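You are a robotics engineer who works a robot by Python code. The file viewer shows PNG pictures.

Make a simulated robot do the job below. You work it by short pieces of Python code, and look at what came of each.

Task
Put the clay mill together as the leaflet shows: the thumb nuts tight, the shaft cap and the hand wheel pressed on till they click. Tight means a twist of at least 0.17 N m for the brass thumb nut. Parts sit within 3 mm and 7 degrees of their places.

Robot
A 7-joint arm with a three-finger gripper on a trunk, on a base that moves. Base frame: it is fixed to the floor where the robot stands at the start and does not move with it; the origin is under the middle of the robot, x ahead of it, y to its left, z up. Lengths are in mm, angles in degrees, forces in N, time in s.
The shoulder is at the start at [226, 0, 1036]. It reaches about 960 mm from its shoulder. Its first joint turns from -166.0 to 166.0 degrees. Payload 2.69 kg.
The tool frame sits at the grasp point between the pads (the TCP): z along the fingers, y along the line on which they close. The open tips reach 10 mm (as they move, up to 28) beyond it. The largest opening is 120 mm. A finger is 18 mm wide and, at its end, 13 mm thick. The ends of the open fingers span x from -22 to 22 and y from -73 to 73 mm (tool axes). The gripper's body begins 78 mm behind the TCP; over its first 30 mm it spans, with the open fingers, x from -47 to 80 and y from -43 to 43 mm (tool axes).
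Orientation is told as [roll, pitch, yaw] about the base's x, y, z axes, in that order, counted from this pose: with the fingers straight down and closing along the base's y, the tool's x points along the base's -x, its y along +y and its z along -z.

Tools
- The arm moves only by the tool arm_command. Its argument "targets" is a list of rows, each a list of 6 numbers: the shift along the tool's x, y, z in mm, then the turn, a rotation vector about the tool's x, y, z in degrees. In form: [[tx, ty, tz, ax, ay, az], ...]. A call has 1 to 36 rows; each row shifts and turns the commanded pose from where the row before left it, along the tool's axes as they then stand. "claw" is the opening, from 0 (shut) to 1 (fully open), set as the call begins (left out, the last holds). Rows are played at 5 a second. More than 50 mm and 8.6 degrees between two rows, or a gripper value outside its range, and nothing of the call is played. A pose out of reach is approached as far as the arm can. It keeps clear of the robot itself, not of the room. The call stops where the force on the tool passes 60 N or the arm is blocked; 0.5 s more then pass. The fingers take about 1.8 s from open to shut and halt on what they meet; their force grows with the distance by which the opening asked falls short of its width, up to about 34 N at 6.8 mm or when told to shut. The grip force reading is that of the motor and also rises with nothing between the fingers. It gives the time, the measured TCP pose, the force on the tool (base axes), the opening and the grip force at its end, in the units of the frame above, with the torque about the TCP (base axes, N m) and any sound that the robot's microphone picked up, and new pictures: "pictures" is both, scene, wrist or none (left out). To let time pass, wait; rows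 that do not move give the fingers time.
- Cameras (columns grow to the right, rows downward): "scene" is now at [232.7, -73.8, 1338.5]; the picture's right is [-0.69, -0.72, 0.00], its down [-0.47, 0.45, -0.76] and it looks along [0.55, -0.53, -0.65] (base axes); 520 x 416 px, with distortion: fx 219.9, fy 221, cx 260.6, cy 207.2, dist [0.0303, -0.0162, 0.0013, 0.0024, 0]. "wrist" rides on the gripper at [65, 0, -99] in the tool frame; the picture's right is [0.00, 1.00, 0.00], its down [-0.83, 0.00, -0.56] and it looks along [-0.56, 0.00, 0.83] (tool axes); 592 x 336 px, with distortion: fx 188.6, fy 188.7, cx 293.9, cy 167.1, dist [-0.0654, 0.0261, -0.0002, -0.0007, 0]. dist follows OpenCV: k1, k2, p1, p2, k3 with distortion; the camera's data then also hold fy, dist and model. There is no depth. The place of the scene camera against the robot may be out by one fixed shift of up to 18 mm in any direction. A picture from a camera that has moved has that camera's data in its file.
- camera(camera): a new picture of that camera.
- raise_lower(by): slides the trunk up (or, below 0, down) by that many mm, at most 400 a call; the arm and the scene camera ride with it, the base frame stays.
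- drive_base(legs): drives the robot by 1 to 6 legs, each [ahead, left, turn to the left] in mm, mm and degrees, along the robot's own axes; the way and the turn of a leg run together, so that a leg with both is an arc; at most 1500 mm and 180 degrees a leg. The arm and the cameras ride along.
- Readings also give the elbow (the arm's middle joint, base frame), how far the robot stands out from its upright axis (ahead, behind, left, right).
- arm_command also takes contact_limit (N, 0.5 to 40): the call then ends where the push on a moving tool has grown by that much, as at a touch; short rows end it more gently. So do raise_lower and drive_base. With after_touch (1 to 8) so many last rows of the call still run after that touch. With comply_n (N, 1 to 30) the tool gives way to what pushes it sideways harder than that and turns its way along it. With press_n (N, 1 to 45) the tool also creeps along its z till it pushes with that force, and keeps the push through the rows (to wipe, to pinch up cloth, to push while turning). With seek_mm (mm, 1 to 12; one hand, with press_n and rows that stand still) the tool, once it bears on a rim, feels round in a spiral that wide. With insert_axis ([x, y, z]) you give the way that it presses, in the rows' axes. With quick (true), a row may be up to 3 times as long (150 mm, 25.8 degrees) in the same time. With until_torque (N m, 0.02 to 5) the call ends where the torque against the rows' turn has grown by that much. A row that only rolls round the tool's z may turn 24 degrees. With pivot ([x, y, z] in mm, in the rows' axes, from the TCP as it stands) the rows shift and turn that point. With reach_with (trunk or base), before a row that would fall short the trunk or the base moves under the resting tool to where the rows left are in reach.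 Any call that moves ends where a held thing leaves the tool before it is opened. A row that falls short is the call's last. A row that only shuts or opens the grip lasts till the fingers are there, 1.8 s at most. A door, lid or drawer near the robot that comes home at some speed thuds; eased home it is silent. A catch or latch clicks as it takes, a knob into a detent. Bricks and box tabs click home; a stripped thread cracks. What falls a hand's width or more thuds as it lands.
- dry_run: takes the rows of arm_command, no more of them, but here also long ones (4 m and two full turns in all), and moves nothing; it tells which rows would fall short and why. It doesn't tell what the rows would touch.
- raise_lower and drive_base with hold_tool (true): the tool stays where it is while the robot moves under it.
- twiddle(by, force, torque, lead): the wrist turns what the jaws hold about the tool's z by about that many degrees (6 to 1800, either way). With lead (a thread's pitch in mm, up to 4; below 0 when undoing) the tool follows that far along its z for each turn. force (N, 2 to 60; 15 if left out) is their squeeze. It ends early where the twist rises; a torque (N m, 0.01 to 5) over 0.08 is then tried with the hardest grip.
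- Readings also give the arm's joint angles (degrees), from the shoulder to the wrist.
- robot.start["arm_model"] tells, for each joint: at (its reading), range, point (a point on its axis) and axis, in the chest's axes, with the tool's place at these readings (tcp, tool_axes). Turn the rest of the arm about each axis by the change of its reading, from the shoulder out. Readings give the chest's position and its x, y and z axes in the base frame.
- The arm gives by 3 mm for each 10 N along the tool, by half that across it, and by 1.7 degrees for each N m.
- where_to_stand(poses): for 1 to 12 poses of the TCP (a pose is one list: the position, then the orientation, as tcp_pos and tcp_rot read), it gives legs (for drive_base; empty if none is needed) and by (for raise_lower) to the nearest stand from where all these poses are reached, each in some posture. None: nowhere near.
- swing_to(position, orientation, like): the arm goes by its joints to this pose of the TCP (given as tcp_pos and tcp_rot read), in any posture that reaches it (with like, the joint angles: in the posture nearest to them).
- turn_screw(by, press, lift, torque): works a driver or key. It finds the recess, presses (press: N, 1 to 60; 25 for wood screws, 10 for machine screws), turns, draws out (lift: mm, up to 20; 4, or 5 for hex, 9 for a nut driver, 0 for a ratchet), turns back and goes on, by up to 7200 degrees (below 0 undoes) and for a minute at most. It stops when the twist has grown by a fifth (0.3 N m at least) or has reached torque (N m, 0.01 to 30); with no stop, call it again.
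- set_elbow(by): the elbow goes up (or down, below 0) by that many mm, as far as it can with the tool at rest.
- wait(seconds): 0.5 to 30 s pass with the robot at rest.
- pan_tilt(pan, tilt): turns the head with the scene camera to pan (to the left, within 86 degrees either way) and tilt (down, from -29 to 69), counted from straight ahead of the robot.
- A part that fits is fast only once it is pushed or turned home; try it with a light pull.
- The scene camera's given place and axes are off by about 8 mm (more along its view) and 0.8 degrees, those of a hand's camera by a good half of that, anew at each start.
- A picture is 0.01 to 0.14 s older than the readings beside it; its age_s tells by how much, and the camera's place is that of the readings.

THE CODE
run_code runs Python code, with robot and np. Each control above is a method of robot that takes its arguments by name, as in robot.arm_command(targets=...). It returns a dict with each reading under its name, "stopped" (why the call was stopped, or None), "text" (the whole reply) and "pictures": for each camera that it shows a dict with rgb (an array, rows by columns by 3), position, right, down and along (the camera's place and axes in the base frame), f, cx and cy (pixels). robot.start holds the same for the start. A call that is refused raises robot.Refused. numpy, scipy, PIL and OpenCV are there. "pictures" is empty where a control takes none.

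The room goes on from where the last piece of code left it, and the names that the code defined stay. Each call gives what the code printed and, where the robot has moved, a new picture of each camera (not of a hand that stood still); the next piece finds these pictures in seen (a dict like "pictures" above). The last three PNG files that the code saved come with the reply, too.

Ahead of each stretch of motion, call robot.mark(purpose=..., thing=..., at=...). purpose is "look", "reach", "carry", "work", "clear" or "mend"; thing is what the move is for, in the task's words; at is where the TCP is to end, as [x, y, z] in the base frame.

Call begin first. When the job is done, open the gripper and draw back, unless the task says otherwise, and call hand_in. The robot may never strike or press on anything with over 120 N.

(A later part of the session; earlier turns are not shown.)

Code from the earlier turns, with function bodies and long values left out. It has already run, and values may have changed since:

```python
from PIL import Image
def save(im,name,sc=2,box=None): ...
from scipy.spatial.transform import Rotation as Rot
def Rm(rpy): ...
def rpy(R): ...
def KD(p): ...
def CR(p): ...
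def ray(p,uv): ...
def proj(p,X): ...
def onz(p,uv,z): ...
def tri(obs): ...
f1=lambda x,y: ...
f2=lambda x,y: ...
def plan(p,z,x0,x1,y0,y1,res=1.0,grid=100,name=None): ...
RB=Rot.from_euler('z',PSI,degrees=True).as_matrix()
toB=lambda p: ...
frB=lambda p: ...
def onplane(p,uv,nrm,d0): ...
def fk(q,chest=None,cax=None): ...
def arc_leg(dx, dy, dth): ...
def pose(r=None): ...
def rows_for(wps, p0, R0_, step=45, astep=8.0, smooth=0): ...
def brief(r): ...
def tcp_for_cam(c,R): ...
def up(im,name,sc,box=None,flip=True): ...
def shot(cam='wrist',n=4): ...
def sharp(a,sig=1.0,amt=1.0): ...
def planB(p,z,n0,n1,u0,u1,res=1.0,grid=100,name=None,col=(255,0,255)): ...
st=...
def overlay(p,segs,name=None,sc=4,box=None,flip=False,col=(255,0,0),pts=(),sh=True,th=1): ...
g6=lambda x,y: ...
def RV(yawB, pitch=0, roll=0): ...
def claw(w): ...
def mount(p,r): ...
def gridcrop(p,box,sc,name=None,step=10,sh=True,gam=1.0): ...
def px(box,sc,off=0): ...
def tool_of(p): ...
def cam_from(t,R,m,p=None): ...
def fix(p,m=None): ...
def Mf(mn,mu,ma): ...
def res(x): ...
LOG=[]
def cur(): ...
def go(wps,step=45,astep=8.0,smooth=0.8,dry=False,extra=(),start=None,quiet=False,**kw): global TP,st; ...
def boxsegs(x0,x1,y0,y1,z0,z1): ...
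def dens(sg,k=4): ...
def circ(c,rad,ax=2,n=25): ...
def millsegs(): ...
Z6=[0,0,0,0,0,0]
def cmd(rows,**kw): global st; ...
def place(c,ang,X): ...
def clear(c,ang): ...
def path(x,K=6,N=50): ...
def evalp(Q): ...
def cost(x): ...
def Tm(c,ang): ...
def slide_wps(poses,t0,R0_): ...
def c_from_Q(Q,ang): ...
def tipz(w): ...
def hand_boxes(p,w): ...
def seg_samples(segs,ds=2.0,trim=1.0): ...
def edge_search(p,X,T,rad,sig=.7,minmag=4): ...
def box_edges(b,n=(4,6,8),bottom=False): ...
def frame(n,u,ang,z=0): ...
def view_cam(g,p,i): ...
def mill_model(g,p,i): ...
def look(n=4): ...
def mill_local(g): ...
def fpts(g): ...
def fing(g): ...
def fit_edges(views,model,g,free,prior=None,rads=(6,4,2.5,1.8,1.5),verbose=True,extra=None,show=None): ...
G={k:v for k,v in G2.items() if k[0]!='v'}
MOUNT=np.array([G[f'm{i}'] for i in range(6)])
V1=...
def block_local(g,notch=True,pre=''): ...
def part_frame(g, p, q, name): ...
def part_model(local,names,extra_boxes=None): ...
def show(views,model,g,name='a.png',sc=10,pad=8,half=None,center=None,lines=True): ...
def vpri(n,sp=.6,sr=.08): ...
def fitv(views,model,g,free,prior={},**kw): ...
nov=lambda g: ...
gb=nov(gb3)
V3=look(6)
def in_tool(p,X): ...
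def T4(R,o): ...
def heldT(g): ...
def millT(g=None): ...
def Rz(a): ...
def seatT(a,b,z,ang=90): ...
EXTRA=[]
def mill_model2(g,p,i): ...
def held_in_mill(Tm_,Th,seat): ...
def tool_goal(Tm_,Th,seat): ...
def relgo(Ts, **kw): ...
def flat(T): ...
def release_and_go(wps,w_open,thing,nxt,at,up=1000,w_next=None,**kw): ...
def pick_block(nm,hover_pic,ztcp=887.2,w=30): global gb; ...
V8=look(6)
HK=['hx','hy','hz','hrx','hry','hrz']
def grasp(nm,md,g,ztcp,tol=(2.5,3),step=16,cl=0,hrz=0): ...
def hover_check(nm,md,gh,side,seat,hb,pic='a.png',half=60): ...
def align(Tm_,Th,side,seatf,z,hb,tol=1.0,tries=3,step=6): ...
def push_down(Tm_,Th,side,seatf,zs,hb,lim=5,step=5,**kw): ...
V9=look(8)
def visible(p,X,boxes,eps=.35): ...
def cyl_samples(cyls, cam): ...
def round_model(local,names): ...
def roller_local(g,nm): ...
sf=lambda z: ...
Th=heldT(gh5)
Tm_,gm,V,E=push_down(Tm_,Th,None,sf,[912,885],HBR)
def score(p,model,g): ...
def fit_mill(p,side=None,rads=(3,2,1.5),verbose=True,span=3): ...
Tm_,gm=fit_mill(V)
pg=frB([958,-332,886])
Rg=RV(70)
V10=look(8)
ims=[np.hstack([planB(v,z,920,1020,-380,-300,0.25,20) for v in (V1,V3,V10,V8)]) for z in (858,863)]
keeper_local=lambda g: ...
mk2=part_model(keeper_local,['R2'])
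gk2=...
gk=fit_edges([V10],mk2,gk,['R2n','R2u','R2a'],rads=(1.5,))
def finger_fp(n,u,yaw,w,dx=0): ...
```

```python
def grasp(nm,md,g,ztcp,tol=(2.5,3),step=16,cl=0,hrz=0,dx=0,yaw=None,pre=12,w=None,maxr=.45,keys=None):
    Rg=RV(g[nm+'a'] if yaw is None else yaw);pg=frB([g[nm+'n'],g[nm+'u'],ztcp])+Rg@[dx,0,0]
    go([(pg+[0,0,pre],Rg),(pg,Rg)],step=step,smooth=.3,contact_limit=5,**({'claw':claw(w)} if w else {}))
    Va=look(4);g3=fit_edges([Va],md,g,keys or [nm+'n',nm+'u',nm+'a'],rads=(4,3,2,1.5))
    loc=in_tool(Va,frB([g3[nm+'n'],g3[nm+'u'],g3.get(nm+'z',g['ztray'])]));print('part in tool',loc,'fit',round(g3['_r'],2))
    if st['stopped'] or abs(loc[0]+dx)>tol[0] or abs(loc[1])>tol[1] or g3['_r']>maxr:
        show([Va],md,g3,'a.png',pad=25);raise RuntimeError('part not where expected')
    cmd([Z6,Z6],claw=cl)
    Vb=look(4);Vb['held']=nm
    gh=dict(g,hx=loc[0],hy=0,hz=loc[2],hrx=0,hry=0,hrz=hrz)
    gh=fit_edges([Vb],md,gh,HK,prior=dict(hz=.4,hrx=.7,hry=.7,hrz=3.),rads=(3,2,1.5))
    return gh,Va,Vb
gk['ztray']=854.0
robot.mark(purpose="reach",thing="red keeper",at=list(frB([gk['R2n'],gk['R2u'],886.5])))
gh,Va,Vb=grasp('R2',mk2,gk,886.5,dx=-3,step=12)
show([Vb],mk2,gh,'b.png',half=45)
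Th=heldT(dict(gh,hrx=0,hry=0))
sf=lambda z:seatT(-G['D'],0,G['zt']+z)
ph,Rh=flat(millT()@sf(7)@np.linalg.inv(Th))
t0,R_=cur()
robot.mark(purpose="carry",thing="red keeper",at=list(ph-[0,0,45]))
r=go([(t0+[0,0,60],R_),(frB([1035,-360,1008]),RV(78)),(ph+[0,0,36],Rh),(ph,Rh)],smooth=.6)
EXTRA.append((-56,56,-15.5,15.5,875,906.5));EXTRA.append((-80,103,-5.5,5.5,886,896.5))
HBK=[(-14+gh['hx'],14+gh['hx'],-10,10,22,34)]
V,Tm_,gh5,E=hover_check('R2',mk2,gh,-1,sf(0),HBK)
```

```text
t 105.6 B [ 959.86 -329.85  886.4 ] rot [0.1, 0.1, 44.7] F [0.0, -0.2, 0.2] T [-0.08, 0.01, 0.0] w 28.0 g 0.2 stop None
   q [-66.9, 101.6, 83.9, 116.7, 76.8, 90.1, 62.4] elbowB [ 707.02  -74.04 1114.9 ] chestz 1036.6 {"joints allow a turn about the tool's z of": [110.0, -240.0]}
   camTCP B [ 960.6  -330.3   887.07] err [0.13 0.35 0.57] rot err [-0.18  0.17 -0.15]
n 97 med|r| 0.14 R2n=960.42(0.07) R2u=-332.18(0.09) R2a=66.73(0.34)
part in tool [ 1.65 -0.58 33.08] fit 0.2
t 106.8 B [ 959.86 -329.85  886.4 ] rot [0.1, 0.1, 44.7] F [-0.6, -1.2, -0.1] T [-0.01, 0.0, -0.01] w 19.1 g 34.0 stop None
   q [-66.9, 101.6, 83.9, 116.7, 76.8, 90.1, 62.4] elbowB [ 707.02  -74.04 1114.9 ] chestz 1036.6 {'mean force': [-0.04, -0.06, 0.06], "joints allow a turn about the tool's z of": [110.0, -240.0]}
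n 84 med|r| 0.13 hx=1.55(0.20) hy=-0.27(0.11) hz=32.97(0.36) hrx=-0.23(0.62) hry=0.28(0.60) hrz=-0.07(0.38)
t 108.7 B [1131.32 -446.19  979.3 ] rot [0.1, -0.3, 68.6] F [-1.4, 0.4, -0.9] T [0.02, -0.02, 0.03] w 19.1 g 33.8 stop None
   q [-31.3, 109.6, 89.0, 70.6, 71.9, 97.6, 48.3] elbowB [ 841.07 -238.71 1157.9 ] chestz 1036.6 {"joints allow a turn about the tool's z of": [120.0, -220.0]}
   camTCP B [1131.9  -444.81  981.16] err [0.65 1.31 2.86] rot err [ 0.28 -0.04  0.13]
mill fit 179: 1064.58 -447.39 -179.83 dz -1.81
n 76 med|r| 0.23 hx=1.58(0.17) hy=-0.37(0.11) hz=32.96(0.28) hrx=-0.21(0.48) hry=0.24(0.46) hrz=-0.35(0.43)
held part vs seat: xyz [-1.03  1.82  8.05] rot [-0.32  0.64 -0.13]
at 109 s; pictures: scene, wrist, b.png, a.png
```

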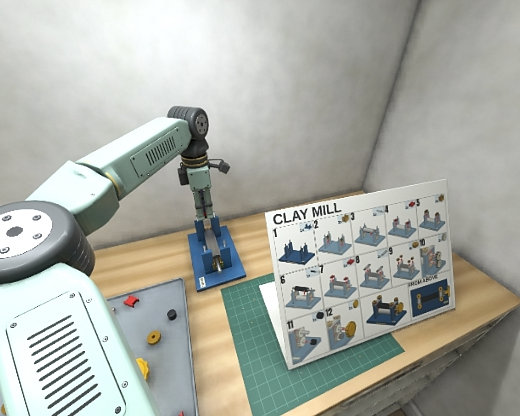

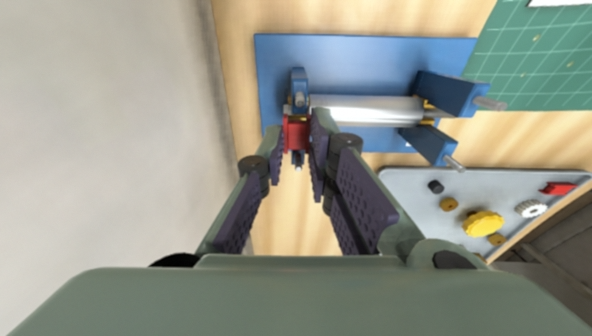

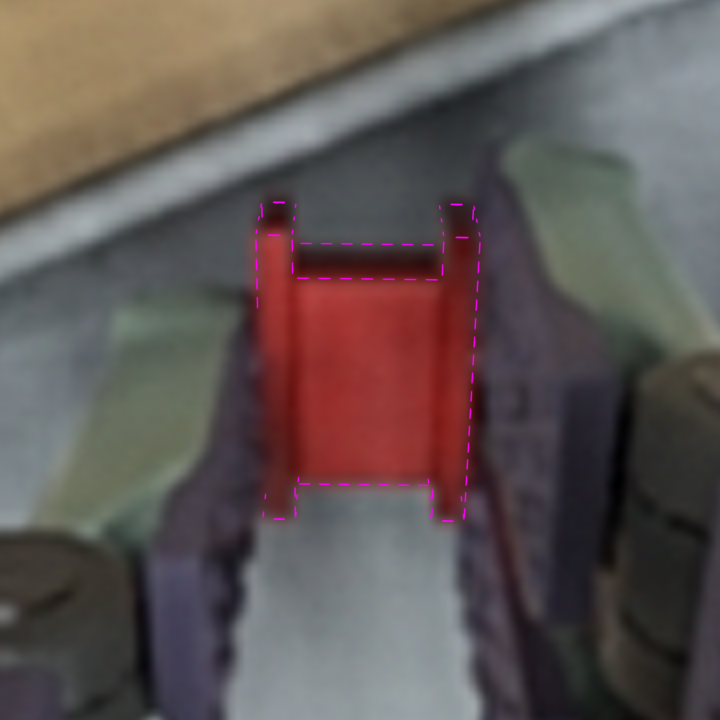

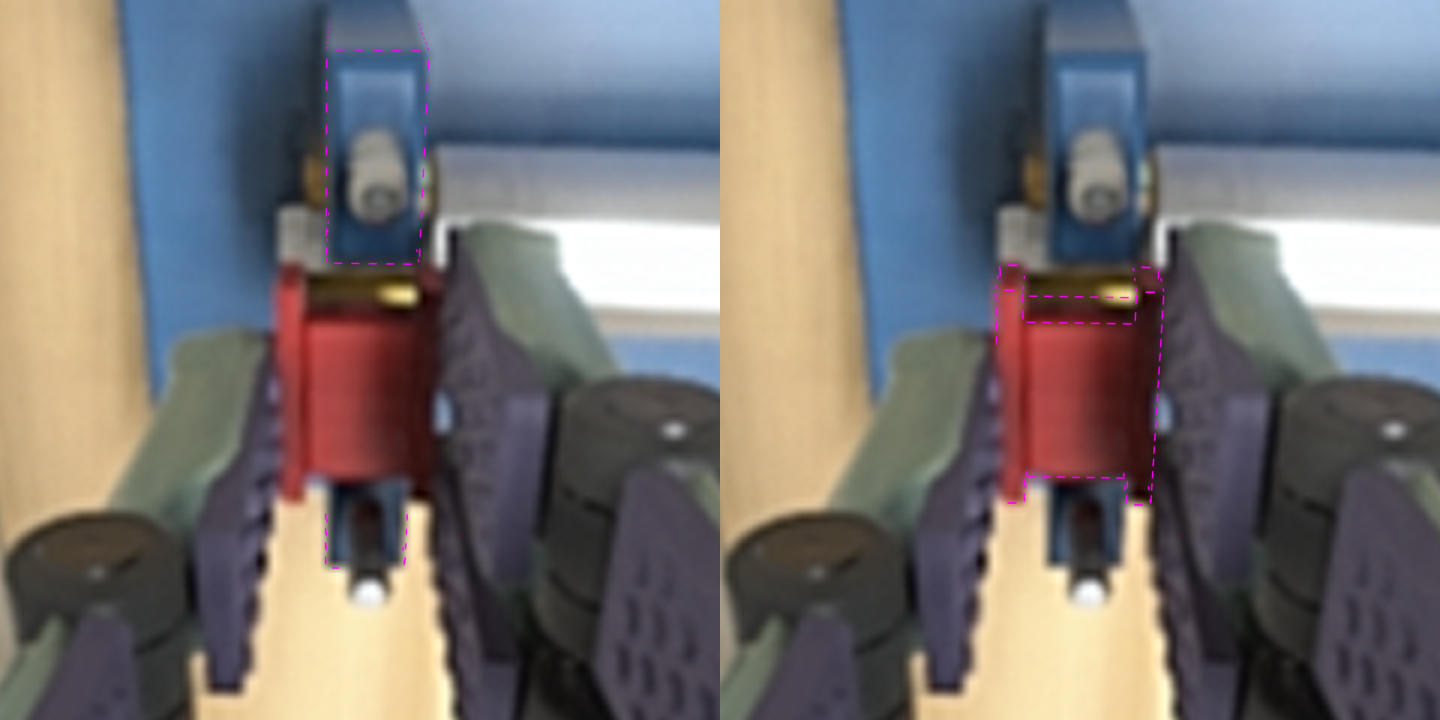

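```python
Th=heldT(dict(gh5,hrx=0,hry=0,hx=gh5['hx']+.4))
Tm_,gm,V,E=align(Tm_,Th,-1,sf,2.5,HBK,tol=1.3)
Tm_,gm,V,E=push_down(Tm_,Th,-1,sf,[1,902-G['zt']],HBK,lim=4)
V['held']='R2';g2=fit_edges([V],mk2,gh5,HK,prior=dict(hz=.5,hrx=1.,hry=1.),rads=(2,1.5))
show([V],mk2,g2,'a.png',half=70,center=(297,135));
```

```text
mill fit 163: 1066.41 -447.38 -179.72 dz -0.93
held part vs seat: xyz [ 0.9  -0.2  -0.07] rot [-0.21 -0.17 -0.2 ]
t 111.4 B [1131.66 -445.95  944.3 ] rot [-0.1, 0.0, 68.8] F [1.0, 1.6, -0.5] T [0.01, -0.04, -0.04] w 19.1 g 33.7 stop stopped in row 8: the force on the tool changed by as much as was asked; the commanded pose now lies on the row's line, as far along as the tool got
   q [-32.6, 107.2, 90.3, 74.3, 73.5, 94.3, 46.4] elbowB [ 843.51 -225.54 1142.3 ] chestz 1036.5 {"joints allow a turn about the tool's z of": [120.0, -220.0], 'stopped in row 8': "the force on the tool changed by as much as was asked; the commanded pose now lies on the row's line, as far along as the tool got"}
   camTCP B [1129.75 -444.44  945.97] err [-2.1   0.7  10.07] rot err [ 0.16 -0.15  0.03]
mill fit 190: 1064.81 -446.79 -179.80 dz -0.87
held part vs seat: xyz [ -0.24  -0.38 -26.19] rot [0.21 0.16 0.11]
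n 55 med|r| 0.25 hx=1.47(0.28) hy=-0.37(0.16) hz=33.04(0.45) hrx=-0.28(0.90) hry=0.34(0.91) hrz=0.04(0.55)
at 111 s; pictures: scene, wrist, a.png
```

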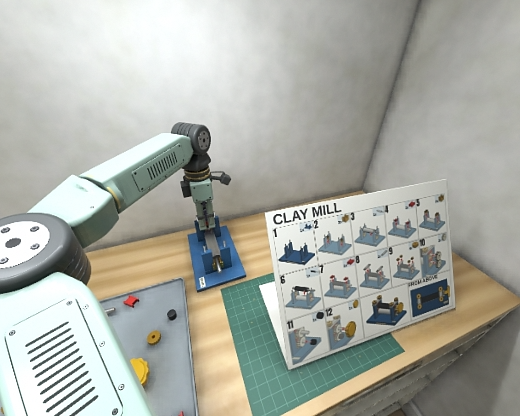

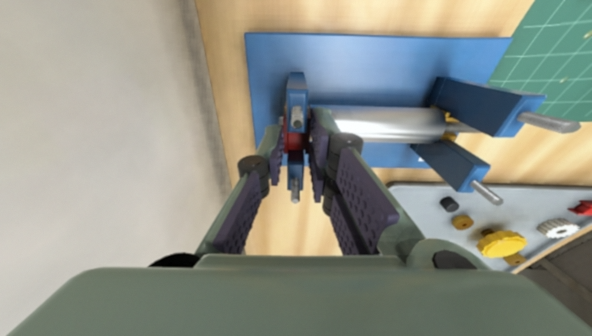

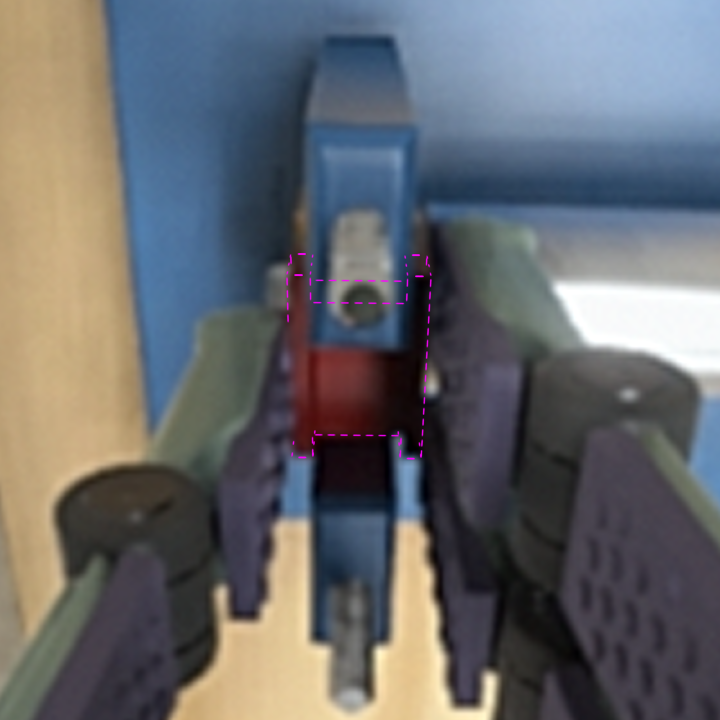

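```python
r=cmd([[0,0,4.5,0,0,0],[0,0,4.5,0,0,0]],contact_limit=7)
V=look(3);V['hb']=HBK;Tm_,gm=fit_mill(V,-1);E=held_in_mill(Tm_,Th,sf(0))
```

```text
t 112.2 B [1129.43 -446.84  937.6 ] rot [-0.2, -0.1, 68.8] F [4.9, 2.6, 1.4] T [0.1, -0.11, -0.06] w 19.1 g 34.0 stop None
   q [-32.7, 106.7, 90.7, 74.9, 74.0, 93.7, 46.1] elbowB [ 846.78 -226.16 1141.3 ] chestz 1036.6 {"joints allow a turn about the tool's z of": [120.0, -220.0]}
mill fit 195: 1065.78 -447.27 -179.76 dz -0.60
held part vs seat: xyz [ -0.12  -0.3  -33.27] rot [0.35 0.25 0.1 ]
at 112 s; pictures: scene, wrist
```

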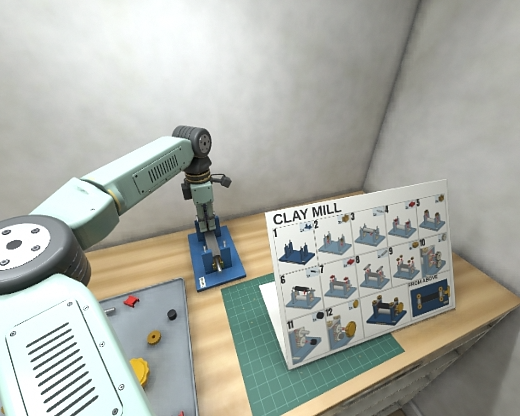

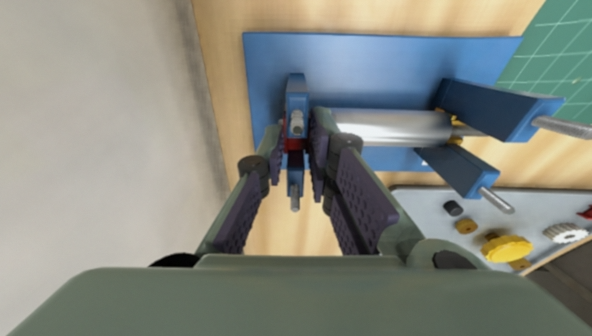

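```python
r=cmd([[-1.5,-1.2,2,0,0,0]])
mk1=part_model(keeper_local,['R1'])
gk=fit_edges([V10],mk1,gk,['R1n','R1u','R1a'],rads=(5,3,2,1.5))
pg=frB([gk['R1n'],gk['R1u'],886.5]);Rg=RV(gk['R1a'])
r=release_and_go([(frB([1030,-310,1000]),RV(65)),(pg+[0,0,55],Rg),(pg+[0,0,24],Rg)],28,"red keeper","second red keeper",pg)
V11=look(6)
gk=fit_edges([V11],mk1,gk,['R1n','R1u','R1a'],rads=(5,3,2,1.5))
overlay(V11,[frB(np.c_[f,np.full(5,858.5)]) for f in finger_fp(gk['R1n'],gk['R1u'],gk['R1a'],28)],'a.png',6,(200,50,400,200))
for f in finger_fp(gk['R1n'],gk['R1u'],gk['R1a'],28,0): print(f[:4].round(1).tolist())
```

```text
t 112.8 B [1130.95 -445.8   934.7 ] rot [0.0, 0.0, 68.8] F [0.8, 3.6, 1.5] T [0.06, -0.02, 0.0] w 19.1 g 33.5 stop None
   q [-32.7, 106.4, 90.8, 74.6, 74.0, 93.6, 46.4] elbowB [ 844.63 -226.7  1140.9 ] chestz 1036.5 {"joints allow a turn about the tool's z of": [120.0, -220.0]}
n 37 med|r| 0.12 R1n=982.43(0.27) R1u=-235.07(0.30) R1a=45.88(1.27)
t 115.9 B [ 978.52 -238.29  908.4 ] rot [0.2, 0.1, 23.8] F [0.3, -0.4, 0.4] T [0.0, 0.02, 0.02] w 28.1 g 0.0 stop None
   q [-73.1, 99.0, 80.6, 107.9, 78.5, 96.2, 97.5] elbowB [ 672.59  -52.36 1097.4 ] chestz 1036.6 {"joints allow a turn about the tool's z of": [70.0, -190.0]}
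   camTCP B [ 980.   -238.46  909.47] err [-2.42 -3.4  -1.03] rot err [ 0.21  0.08 -0.14]
n 98 med|r| 0.15 R1n=984.31(0.09) R1u=-234.39(0.10) R1a=49.03(0.40)
[[1000.8, -236.8], [989.0, -250.4], [998.8, -258.9], [1010.6, -245.3]]
[[971.1, -228.2], [959.3, -241.8], [949.5, -233.3], [961.3, -219.7]]
[[988.2, -208.6], [976.4, -222.2], [966.5, -213.7], [978.3, -200.1]]
at 116 s; pictures: scene, wrist, a.png
```

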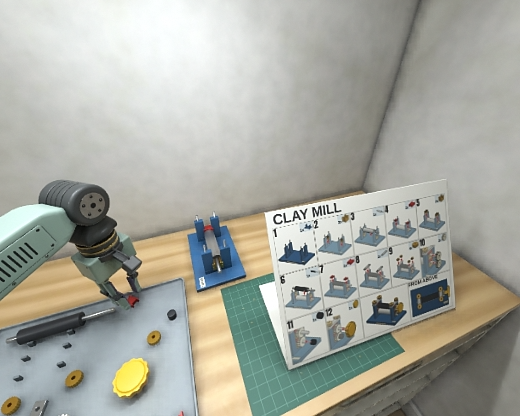

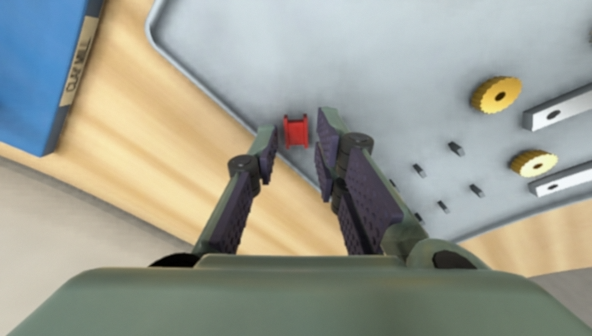

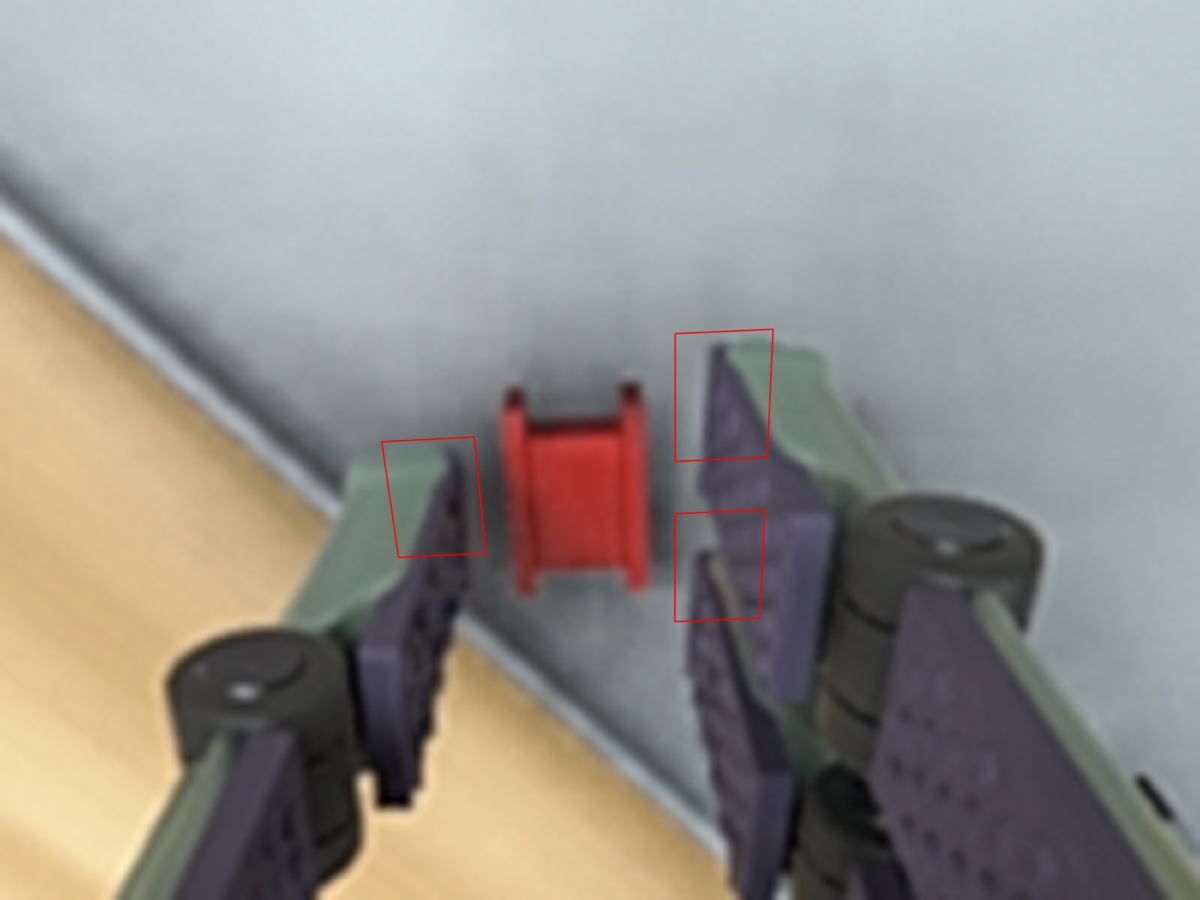

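```python
def fine_to_part(nm,md,g,ztcp,dx,w=None,yaw=None,keys=None,step=10,tol=.9):
    for k in range(3):
        Rg=RV(g[nm+'a'] if yaw is None else yaw);pg=frB([g[nm+'n'],g[nm+'u'],ztcp])+Rg@[dx,0,0]
        go([(pg,Rg)],step=step,contact_limit=4,quiet=True,**({'claw':claw(w)} if w and k==0 else {}))
        V=look(3);g=fit_edges([V],md,g,keys or [nm+'n',nm+'u',nm+'a'],rads=(3,2,1.5),verbose=False)
        loc=in_tool(V,frB([g[nm+'n'],g[nm+'u'],g.get(nm+'z',g['ztray'])]));print('part in tool',loc,'fit %.2f'%g['_r'],st['stopped'],st['width'])
        if abs(loc[1])<tol or st['stopped']: break
    return g,loc,V
robot.mark(purpose="reach",thing="second red keeper",at=list(frB([gk['R1n'],gk['R1u'],886.5])))
gk,loc,V=fine_to_part('R1',mk1,gk,894.5,5.5,w=23.5,tol=1.3)
r=cmd([[np.clip(loc[0]+5.5,-1.5,1.5)*.7,loc[1]*.7,(loc[2]-32.8)/2,0,0,0],[0,0,(loc[2]-32.8)/2,0,0,0]],contact_limit=4)
V=look(3);g3=fit_edges([V],mk1,gk,['R1n','R1u','R1a'],rads=(3,2,1.5));loc=in_tool(V,frB([g3['R1n'],g3['R1u'],854]));print(loc)
show([V],mk1,g3,'a.png',half=55);
```

```text
part in tool [-4.76  0.37 39.47] fit 0.19 None 23.0
t 117.7 B [ 979.74 -236.51  887.5 ] rot [-0.2, -0.1, 27.1] F [-0.2, -0.4, -0.6] T [0.02, -0.02, -0.03] w 23.0 g 0.1 stop None
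   q [-73.6, 97.6, 82.6, 108.9, 80.5, 94.2, 94.2] elbowB [ 669.76  -50.16 1089.7 ] chestz 1036.5 {"joints allow a turn about the tool's z of": [70.0, -230.0]}
n 95 med|r| 0.19 R1n=984.97(0.09) R1u=-233.40(0.10) R1a=49.56(0.39)
[-4.73 -1.   34.63]
at 118 s; pictures: scene, wrist, a.png
```

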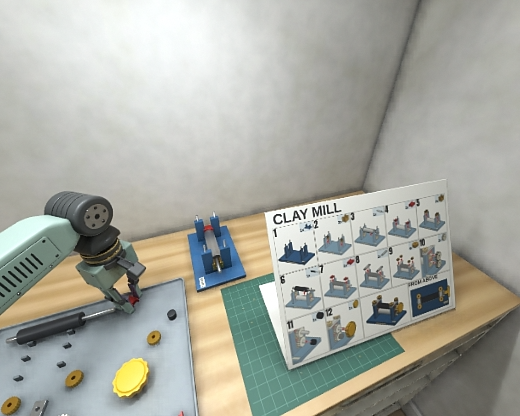

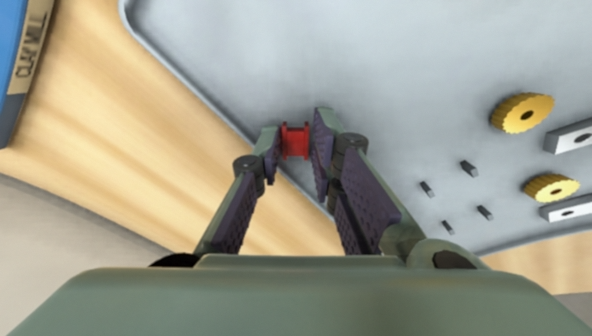

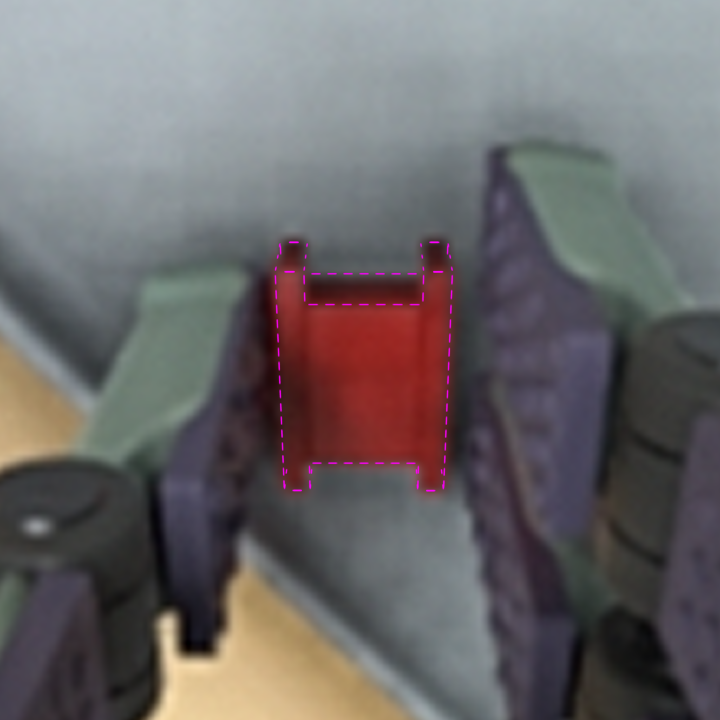

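```python
dif=np.array([l[1][0]-np.array(l[2]['tcp_pos']) for l in LOG]);OFF=dif.mean(0);print(OFF,dif.std(0),len(dif))
def fuse(t,R):
    t2=np.array(st['tcp_pos'])+OFF;R2=Rm(st['tcp_rot'])
    if np.linalg.norm(t2-t)>5: return t,R
    return (t+t2)/2,Rot.from_rotvec(Rot.from_matrix(R2@R.T).as_rotvec()*.3).as_matrix()@R
def cur(): return fuse(*tool_of(robot.camera(camera='wrist')['pictures']['wrist']))
def look(n=4):
    raw=shot(n=n);t,R=fuse(*tool_of(raw));p=cam_from(t,R,MOUNT,raw);p.update(fixed=True,raw=raw,t=t,R=R,w=st['width'],r={k:v for k,v in st.items() if k!='pictures'});return p
def close_on(nm,md,g,hrz=0,cl=0,keys=None,hprior=None):
    Va=look(3);g3=fit_edges([Va],md,g,keys or [nm+'n',nm+'u',nm+'a'],rads=(3,2,1.5),verbose=False)
    loc=in_tool(Va,frB([g3[nm+'n'],g3[nm+'u'],g3.get(nm+'z',g['ztray'])]));print('part in tool',loc)
    cmd([Z6,Z6],claw=cl)
    Vb=look(4);Vb['held']=nm
    gh=dict(g,hx=loc[0],hy=0,hz=loc[2],hrx=0,hry=0,hrz=hrz)
    return fit_edges([Vb],md,gh,HK,prior=hprior or dict(hz=.4,hrx=.7,hry=.7,hrz=3.),rads=(3,2,1.5)),Vb
r=cmd([[0,-.5,1.7,0,0,0]],contact_limit=4)
gh,Vb=close_on('R1',mk1,g3)
Th=heldT(dict(gh,hrx=0,hry=0))
sf=lambda z:seatT(G['D'],0,G['zt']+z)
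G.update(mn=1065.4,mu=-447.5)
ph,Rh=flat(millT()@sf(7)@np.linalg.inv(Th))
t0,R_=cur()
robot.mark(purpose="carry",thing="red keeper",at=list(ph-[0,0,45]))
r=go([(t0+[0,0,60],R_),(frB([990,-340,1008]),RV(70)),(ph+[0,0,36],Rh),(ph,Rh)],smooth=.6)
HBK=[(-14+gh['hx'],14+gh['hx'],-10,10,22,34)]
V,Tm_,gh5,E=hover_check('R1',mk1,gh,1,sf(0),HBK)
def stack_segs(Tm_,V,sa,items):
    T=T4(V['R'],V['t'])@Tm_;sg=[]
    for z0,z1 in items: sg+=[dens(x)@T[:3,:3].T+T[:3,3] for x in boxsegs(sa*G['D']-sa*9.5,sa*G['D']-sa*6.4,-13.8,13.8,z0,z1)]
    return sg
overlay(V,stack_segs(Tm_,V,-1,[(G['zb'],G['zb']+21.7),(G['zb']+21.7,G['zb']+31)]),'b.png',9,(120,70,220,160));
```

```text
[0.95 0.48 0.63] [1.02 0.99 0.84] 33
t 118.4 B [ 980.78 -237.49  884.9 ] rot [-0.3, -0.1, 27.1] F [0.8, 0.2, -0.1] T [0.01, 0.0, 0.01] w 23.0 g 0.0 stop None
   q [-73.5, 97.5, 82.9, 108.8, 80.7, 94.0, 94.2] elbowB [ 671.55  -51.38 1087.2 ] chestz 1036.6 {"joints allow a turn about the tool's z of": [70.0, -240.0]}
part in tool [-4.17 -0.3  31.92]
t 119.6 B [ 980.91 -237.54  884.8 ] rot [-0.3, -0.1, 27.1] F [-0.2, 0.0, 0.0] T [0.0, 0.0, 0.01] w 19.1 g 33.9 stop None
   q [-73.5, 97.5, 82.9, 108.8, 80.7, 94.0, 94.2] elbowB [ 671.55  -51.38 1087.2 ] chestz 1036.6 {'mean force': [-0.02, 0.13, 0.07], "joints allow a turn about the tool's z of": [70.0, -240.0]}
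n 80 med|r| 0.17 hx=-4.26(0.22) hy=-0.25(0.12) hz=31.80(0.36) hrx=-0.23(0.64) hry=0.40(0.60) hrz=-0.08(0.41)
t 121.7 B [1001.4  -455.11  976.5 ] rot [0.0, -0.3, 68.5] F [-0.2, -0.1, 0.2] T [0.03, -0.03, -0.03] w 19.1 g 33.8 stop None
   q [-46.6, 111.5, 80.7, 102.5, 67.0, 94.1, 30.5] elbowB [ 791.79 -165.87 1170.4 ] chestz 1036.6 {"joints allow a turn about the tool's z of": [140.0, -200.0]}
   camTCP B [1001.81 -454.21  977.11] err [ 2.46 -2.23 -0.03] rot err [0.12 0.01 0.15]
mill fit 202: 1065.28 -447.80 -179.58 dz -0.03
n 77 med|r| 0.27 hx=-4.57(0.19) hy=-0.38(0.11) hz=31.85(0.29) hrx=-0.31(0.49) hry=0.41(0.46) hrz=0.59(0.45)
held part vs seat: xyz [1.28 2.68 6.91] rot [-0.32  0.58  0.61]
at 122 s; pictures: scene, wrist, a.png, b.png
```

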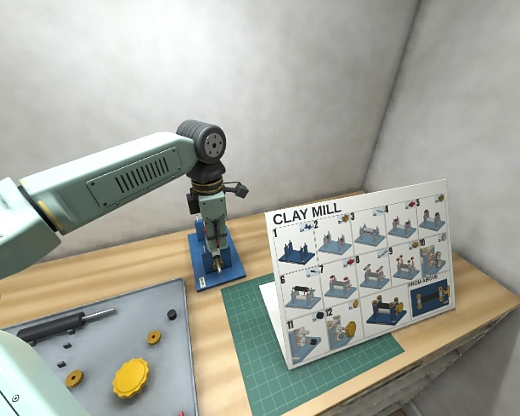

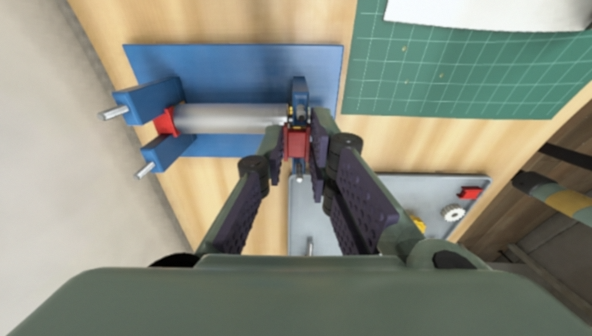

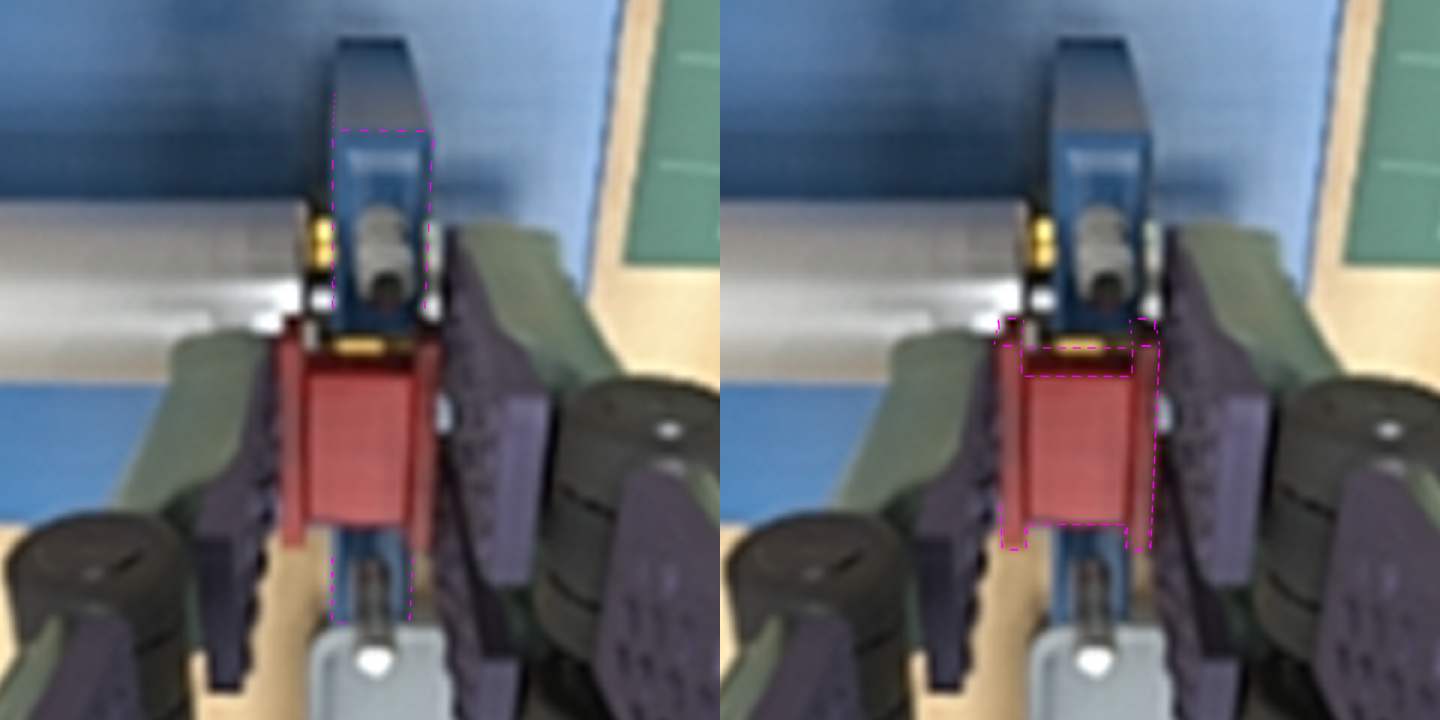

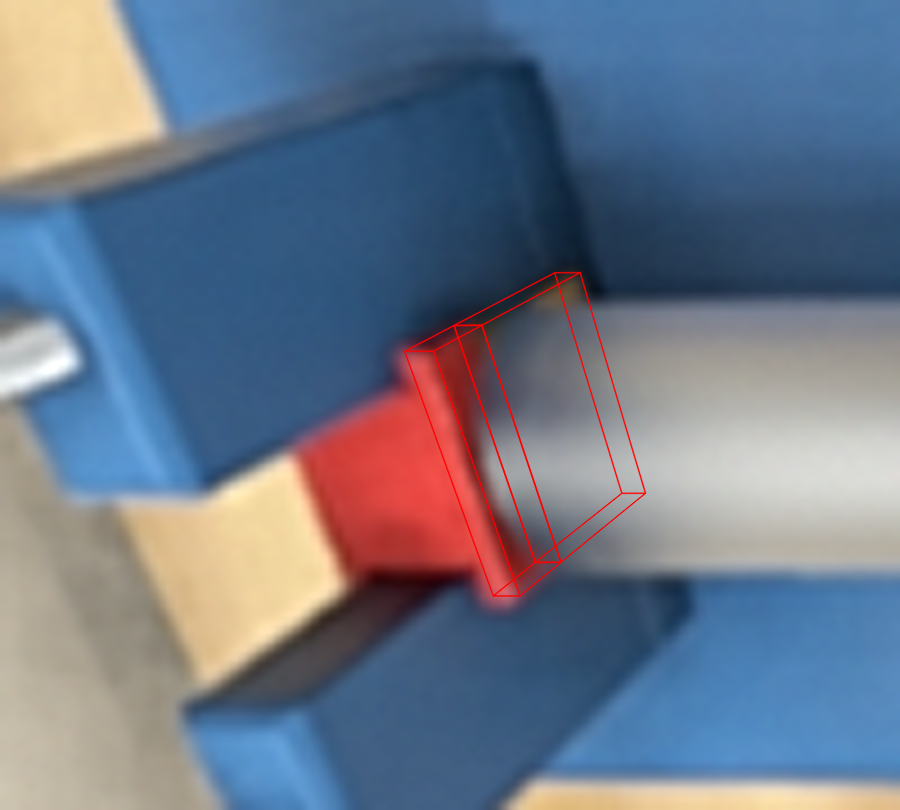

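```python
Th=heldT(dict(gh,hrx=0,hry=0,hx=gh['hx']+.3))
Tm_,gm,V,E=align(Tm_,Th,1,sf,3,HBK,tol=1.4)
Tm_,gm,V,E=push_down(Tm_,Th,1,sf,[1,903-G['zt']],HBK,lim=6)
V['held']='R1';g2=fit_edges([V],mk1,gh5,HK,prior=dict(hz=.5,hrx=1.,hry=1.),rads=(2,1.5))
show([V],mk1,g2,'a.png',half=70,center=(297,135));
```

```text
mill fit 191: 1064.25 -447.52 -179.53 dz -0.67
held part vs seat: xyz [-1.32 -0.    3.39] rot [-0.01  0.06 -0.13]
t 124.3 B [ 996.97 -452.15  934.5 ] rot [0.3, 0.3, 68.8] F [0.3, -0.1, 0.9] T [-0.01, -0.02, 0.01] w 19.1 g 34.1 stop None
   q [-47.6, 108.5, 83.9, 106.0, 70.2, 90.4, 29.1] elbowB [ 790.45 -153.47 1157.1 ] chestz 1036.7 {"joints allow a turn about the tool's z of": [140.0, -200.0]}
   camTCP B [ 998.1  -451.5   935.57] err [-0.07  0.52  0.1 ] rot err [-0.26  0.3   0.25]
mill fit 205: 1064.42 -447.69 -179.63 dz -0.71
held part vs seat: xyz [ -0.4   -0.4  -35.29] rot [-0.18 -0.32  0.34]
n 64 med|r| 0.29 hx=-4.65(0.31) hy=-0.54(0.15) hz=31.91(0.46) hrx=-0.32(0.90) hry=0.15(0.90) hrz=1.40(0.51)
at 124 s; pictures: scene, wrist, a.png
```

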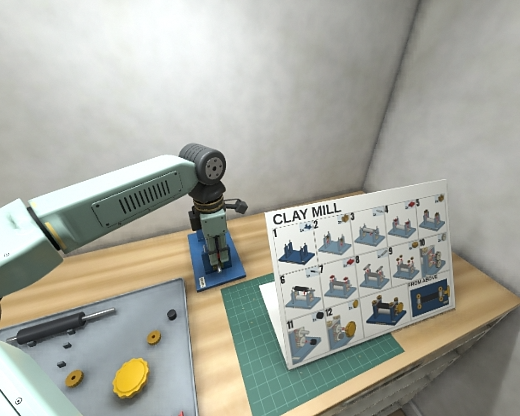

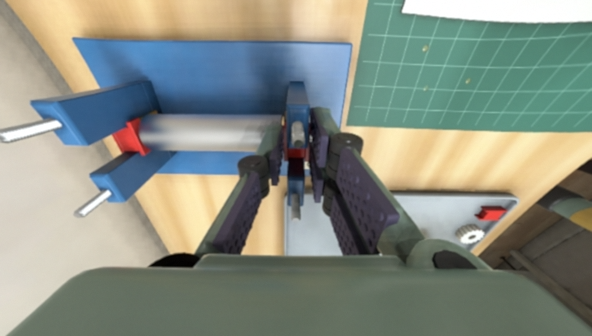

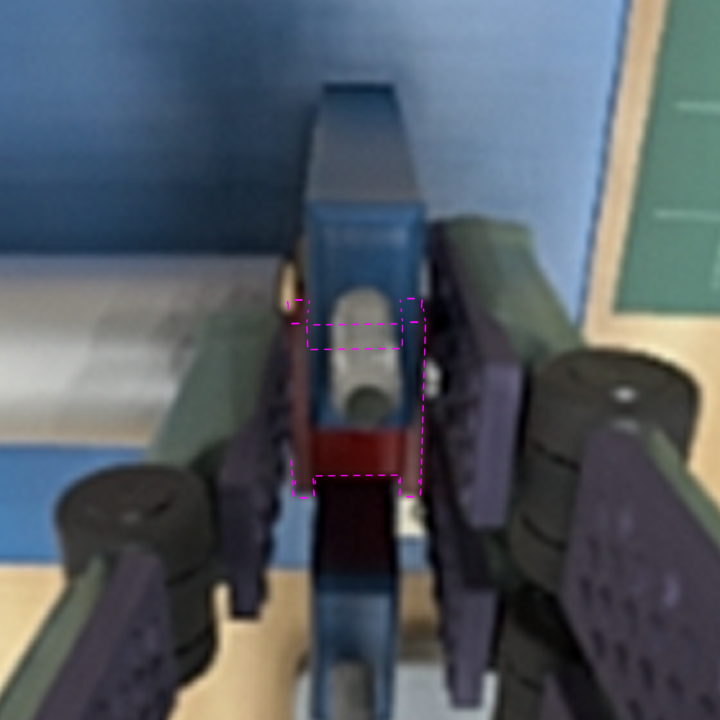

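```python
a=planB(V9,862,690,880,-220,30,0.3,20);b=planB(V8,862,690,880,-220,30,0.3,20)
Image.fromarray(np.hstack([a,b])).save('a.png')
gb.update(B3n=729,B3u=-127,B3a=0,B4n=715,B4u=-84,B4a=80,ztray=854)
def multistart(p,md,g,nm,span=6,angs=(0,),stp=1.5):
    c=[(score(p,md,dict(g,**{nm+'n':g[nm+'n']+a,nm+'u':g[nm+'u']+b,nm+'a':g[nm+'a']+t})),a,b,t) for a in np.arange(-span,span+.1,stp) for b in np.arange(-span,span+.1,stp) for t in angs]
    c.sort(reverse=True);best=None
    for _,a,b,t in c[:5]:
        gg=fit_edges([p],md,dict(g,**{nm+'n':g[nm+'n']+a,nm+'u':g[nm+'u']+b,nm+'a':g[nm+'a']+t}),[nm+'n',nm+'u',nm+'a'],prior={nm+'a':20.},rads=(2.5,1.8,1.3),verbose=False);sc_=score(p,md,gg)
        if best is None or sc_>best[0]: best=(sc_,gg)
    g=best[1];print(nm,'score %.0f'%best[0],*['%.2f'%g[nm+k] for k in 'nua']);return g
m3=part_model(block_local,['B3']);m4=part_model(block_local,['B4'])
gb=multistart(V9,m3,gb,'B3',angs=(-10,0,10));gb=multistart(V9,m4,gb,'B4',angs=(-10,0,10))
Image.fromarray(np.hstack([show([V9],m3,gb,None),show([V9],m4,gb,None)])).save('b.png')
```

```text
B3 score 112 735.75 -121.81 -6.88
B4 score 99 721.78 -81.50 81.24
at 124 s; pictures: a.png, b.png
```

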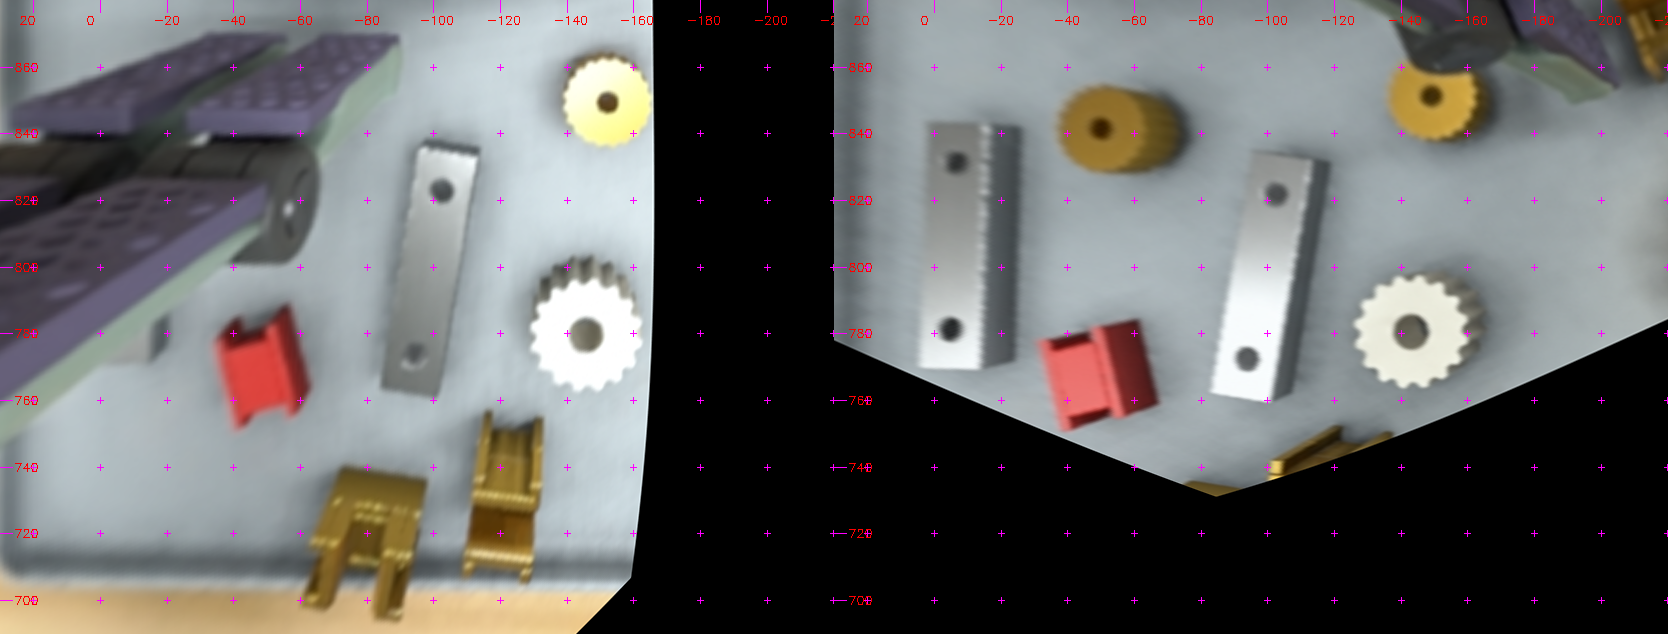

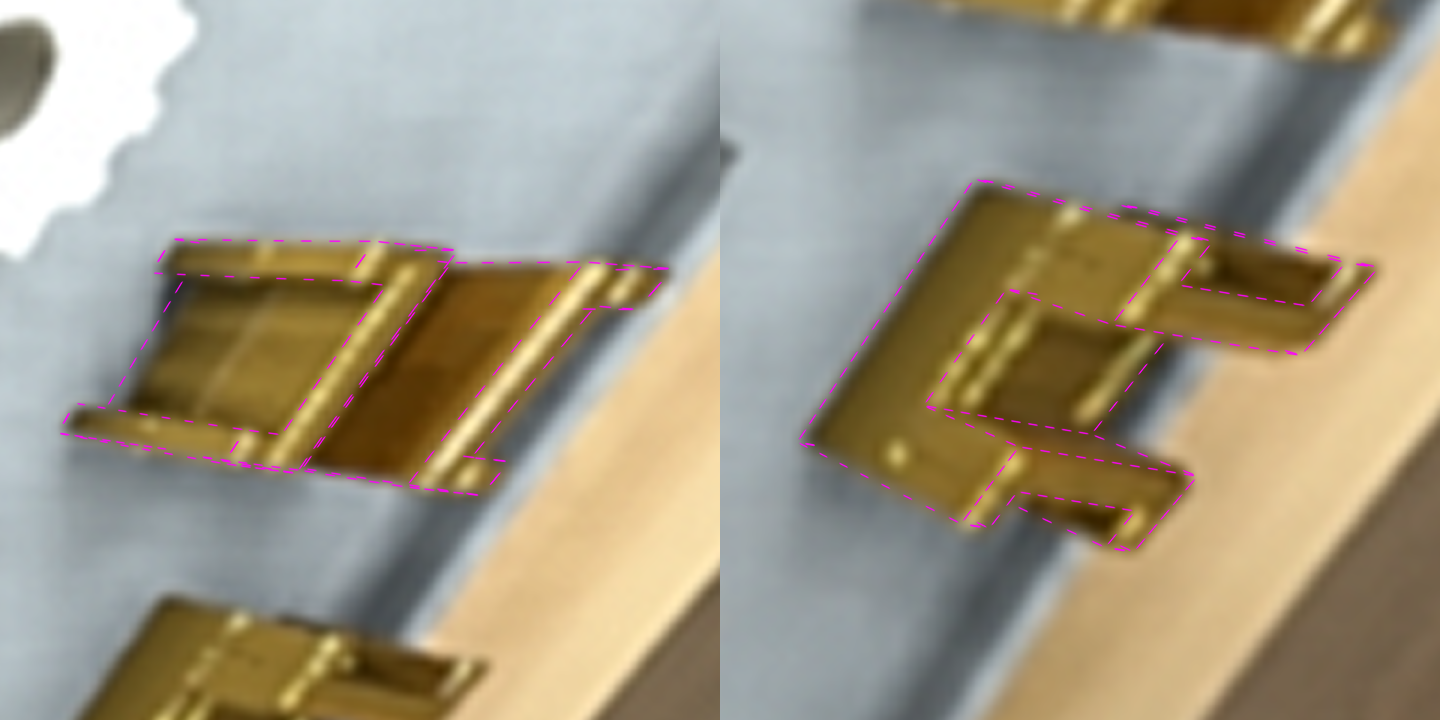

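```python
pg=frB([gb['B4n'],gb['B4u'],890]);Rg=RV(gb['B4a'])
wps=[(frB([900,-270,1000]),RV(86)),(pg+[0,0,70],Rg),(pg+[0,0,30],Rg)]
if go([(cur()[0]+[0,0,70],cur()[1])]+wps,dry=True):
    r=release_and_go(wps,28,"red keeper","third brass bearing block",pg,up=995)
    V12=look(6)
    gb=multistart(V12,m4,gb,'B4',span=3);gb=multistart(V12,m3,gb,'B3',span=3)
    overlay(V12,[frB(np.c_[f,np.full(5,862)]) for f in finger_fp(gb['B4n'],gb['B4u'],gb['B4a'],28)],'a.png',6,(200,50,400,200))
    show([V12],m4,gb,'b.png')
```

```text
13 rows every row is in reach
t 128.0 B [720.14 -84.37 919.4 ] rot [-0.3, -0.1, 59.2] F [0.7, -0.4, 0.0] T [0.01, 0.03, 0.01] w 27.8 g 0.1 stop None
   q [-119.2, 83.6, 65.8, 129.7, 79.2, 112.4, 87.0] elbowB [ 389.13  -49.64 1009.2 ] chestz 1036.4 {"joints allow a turn about the tool's z of": [80.0, -10.0]}
   camTCP B [720.87 -83.2  920.18] err [-0.91 -1.69  0.18] rot err [-0.14 -0.26 -0.07]
B4 score 107 721.23 -81.80 80.74
B3 score 80 735.16 -122.66 -7.27
at 128 s; pictures: scene, wrist, a.png, b.png
```

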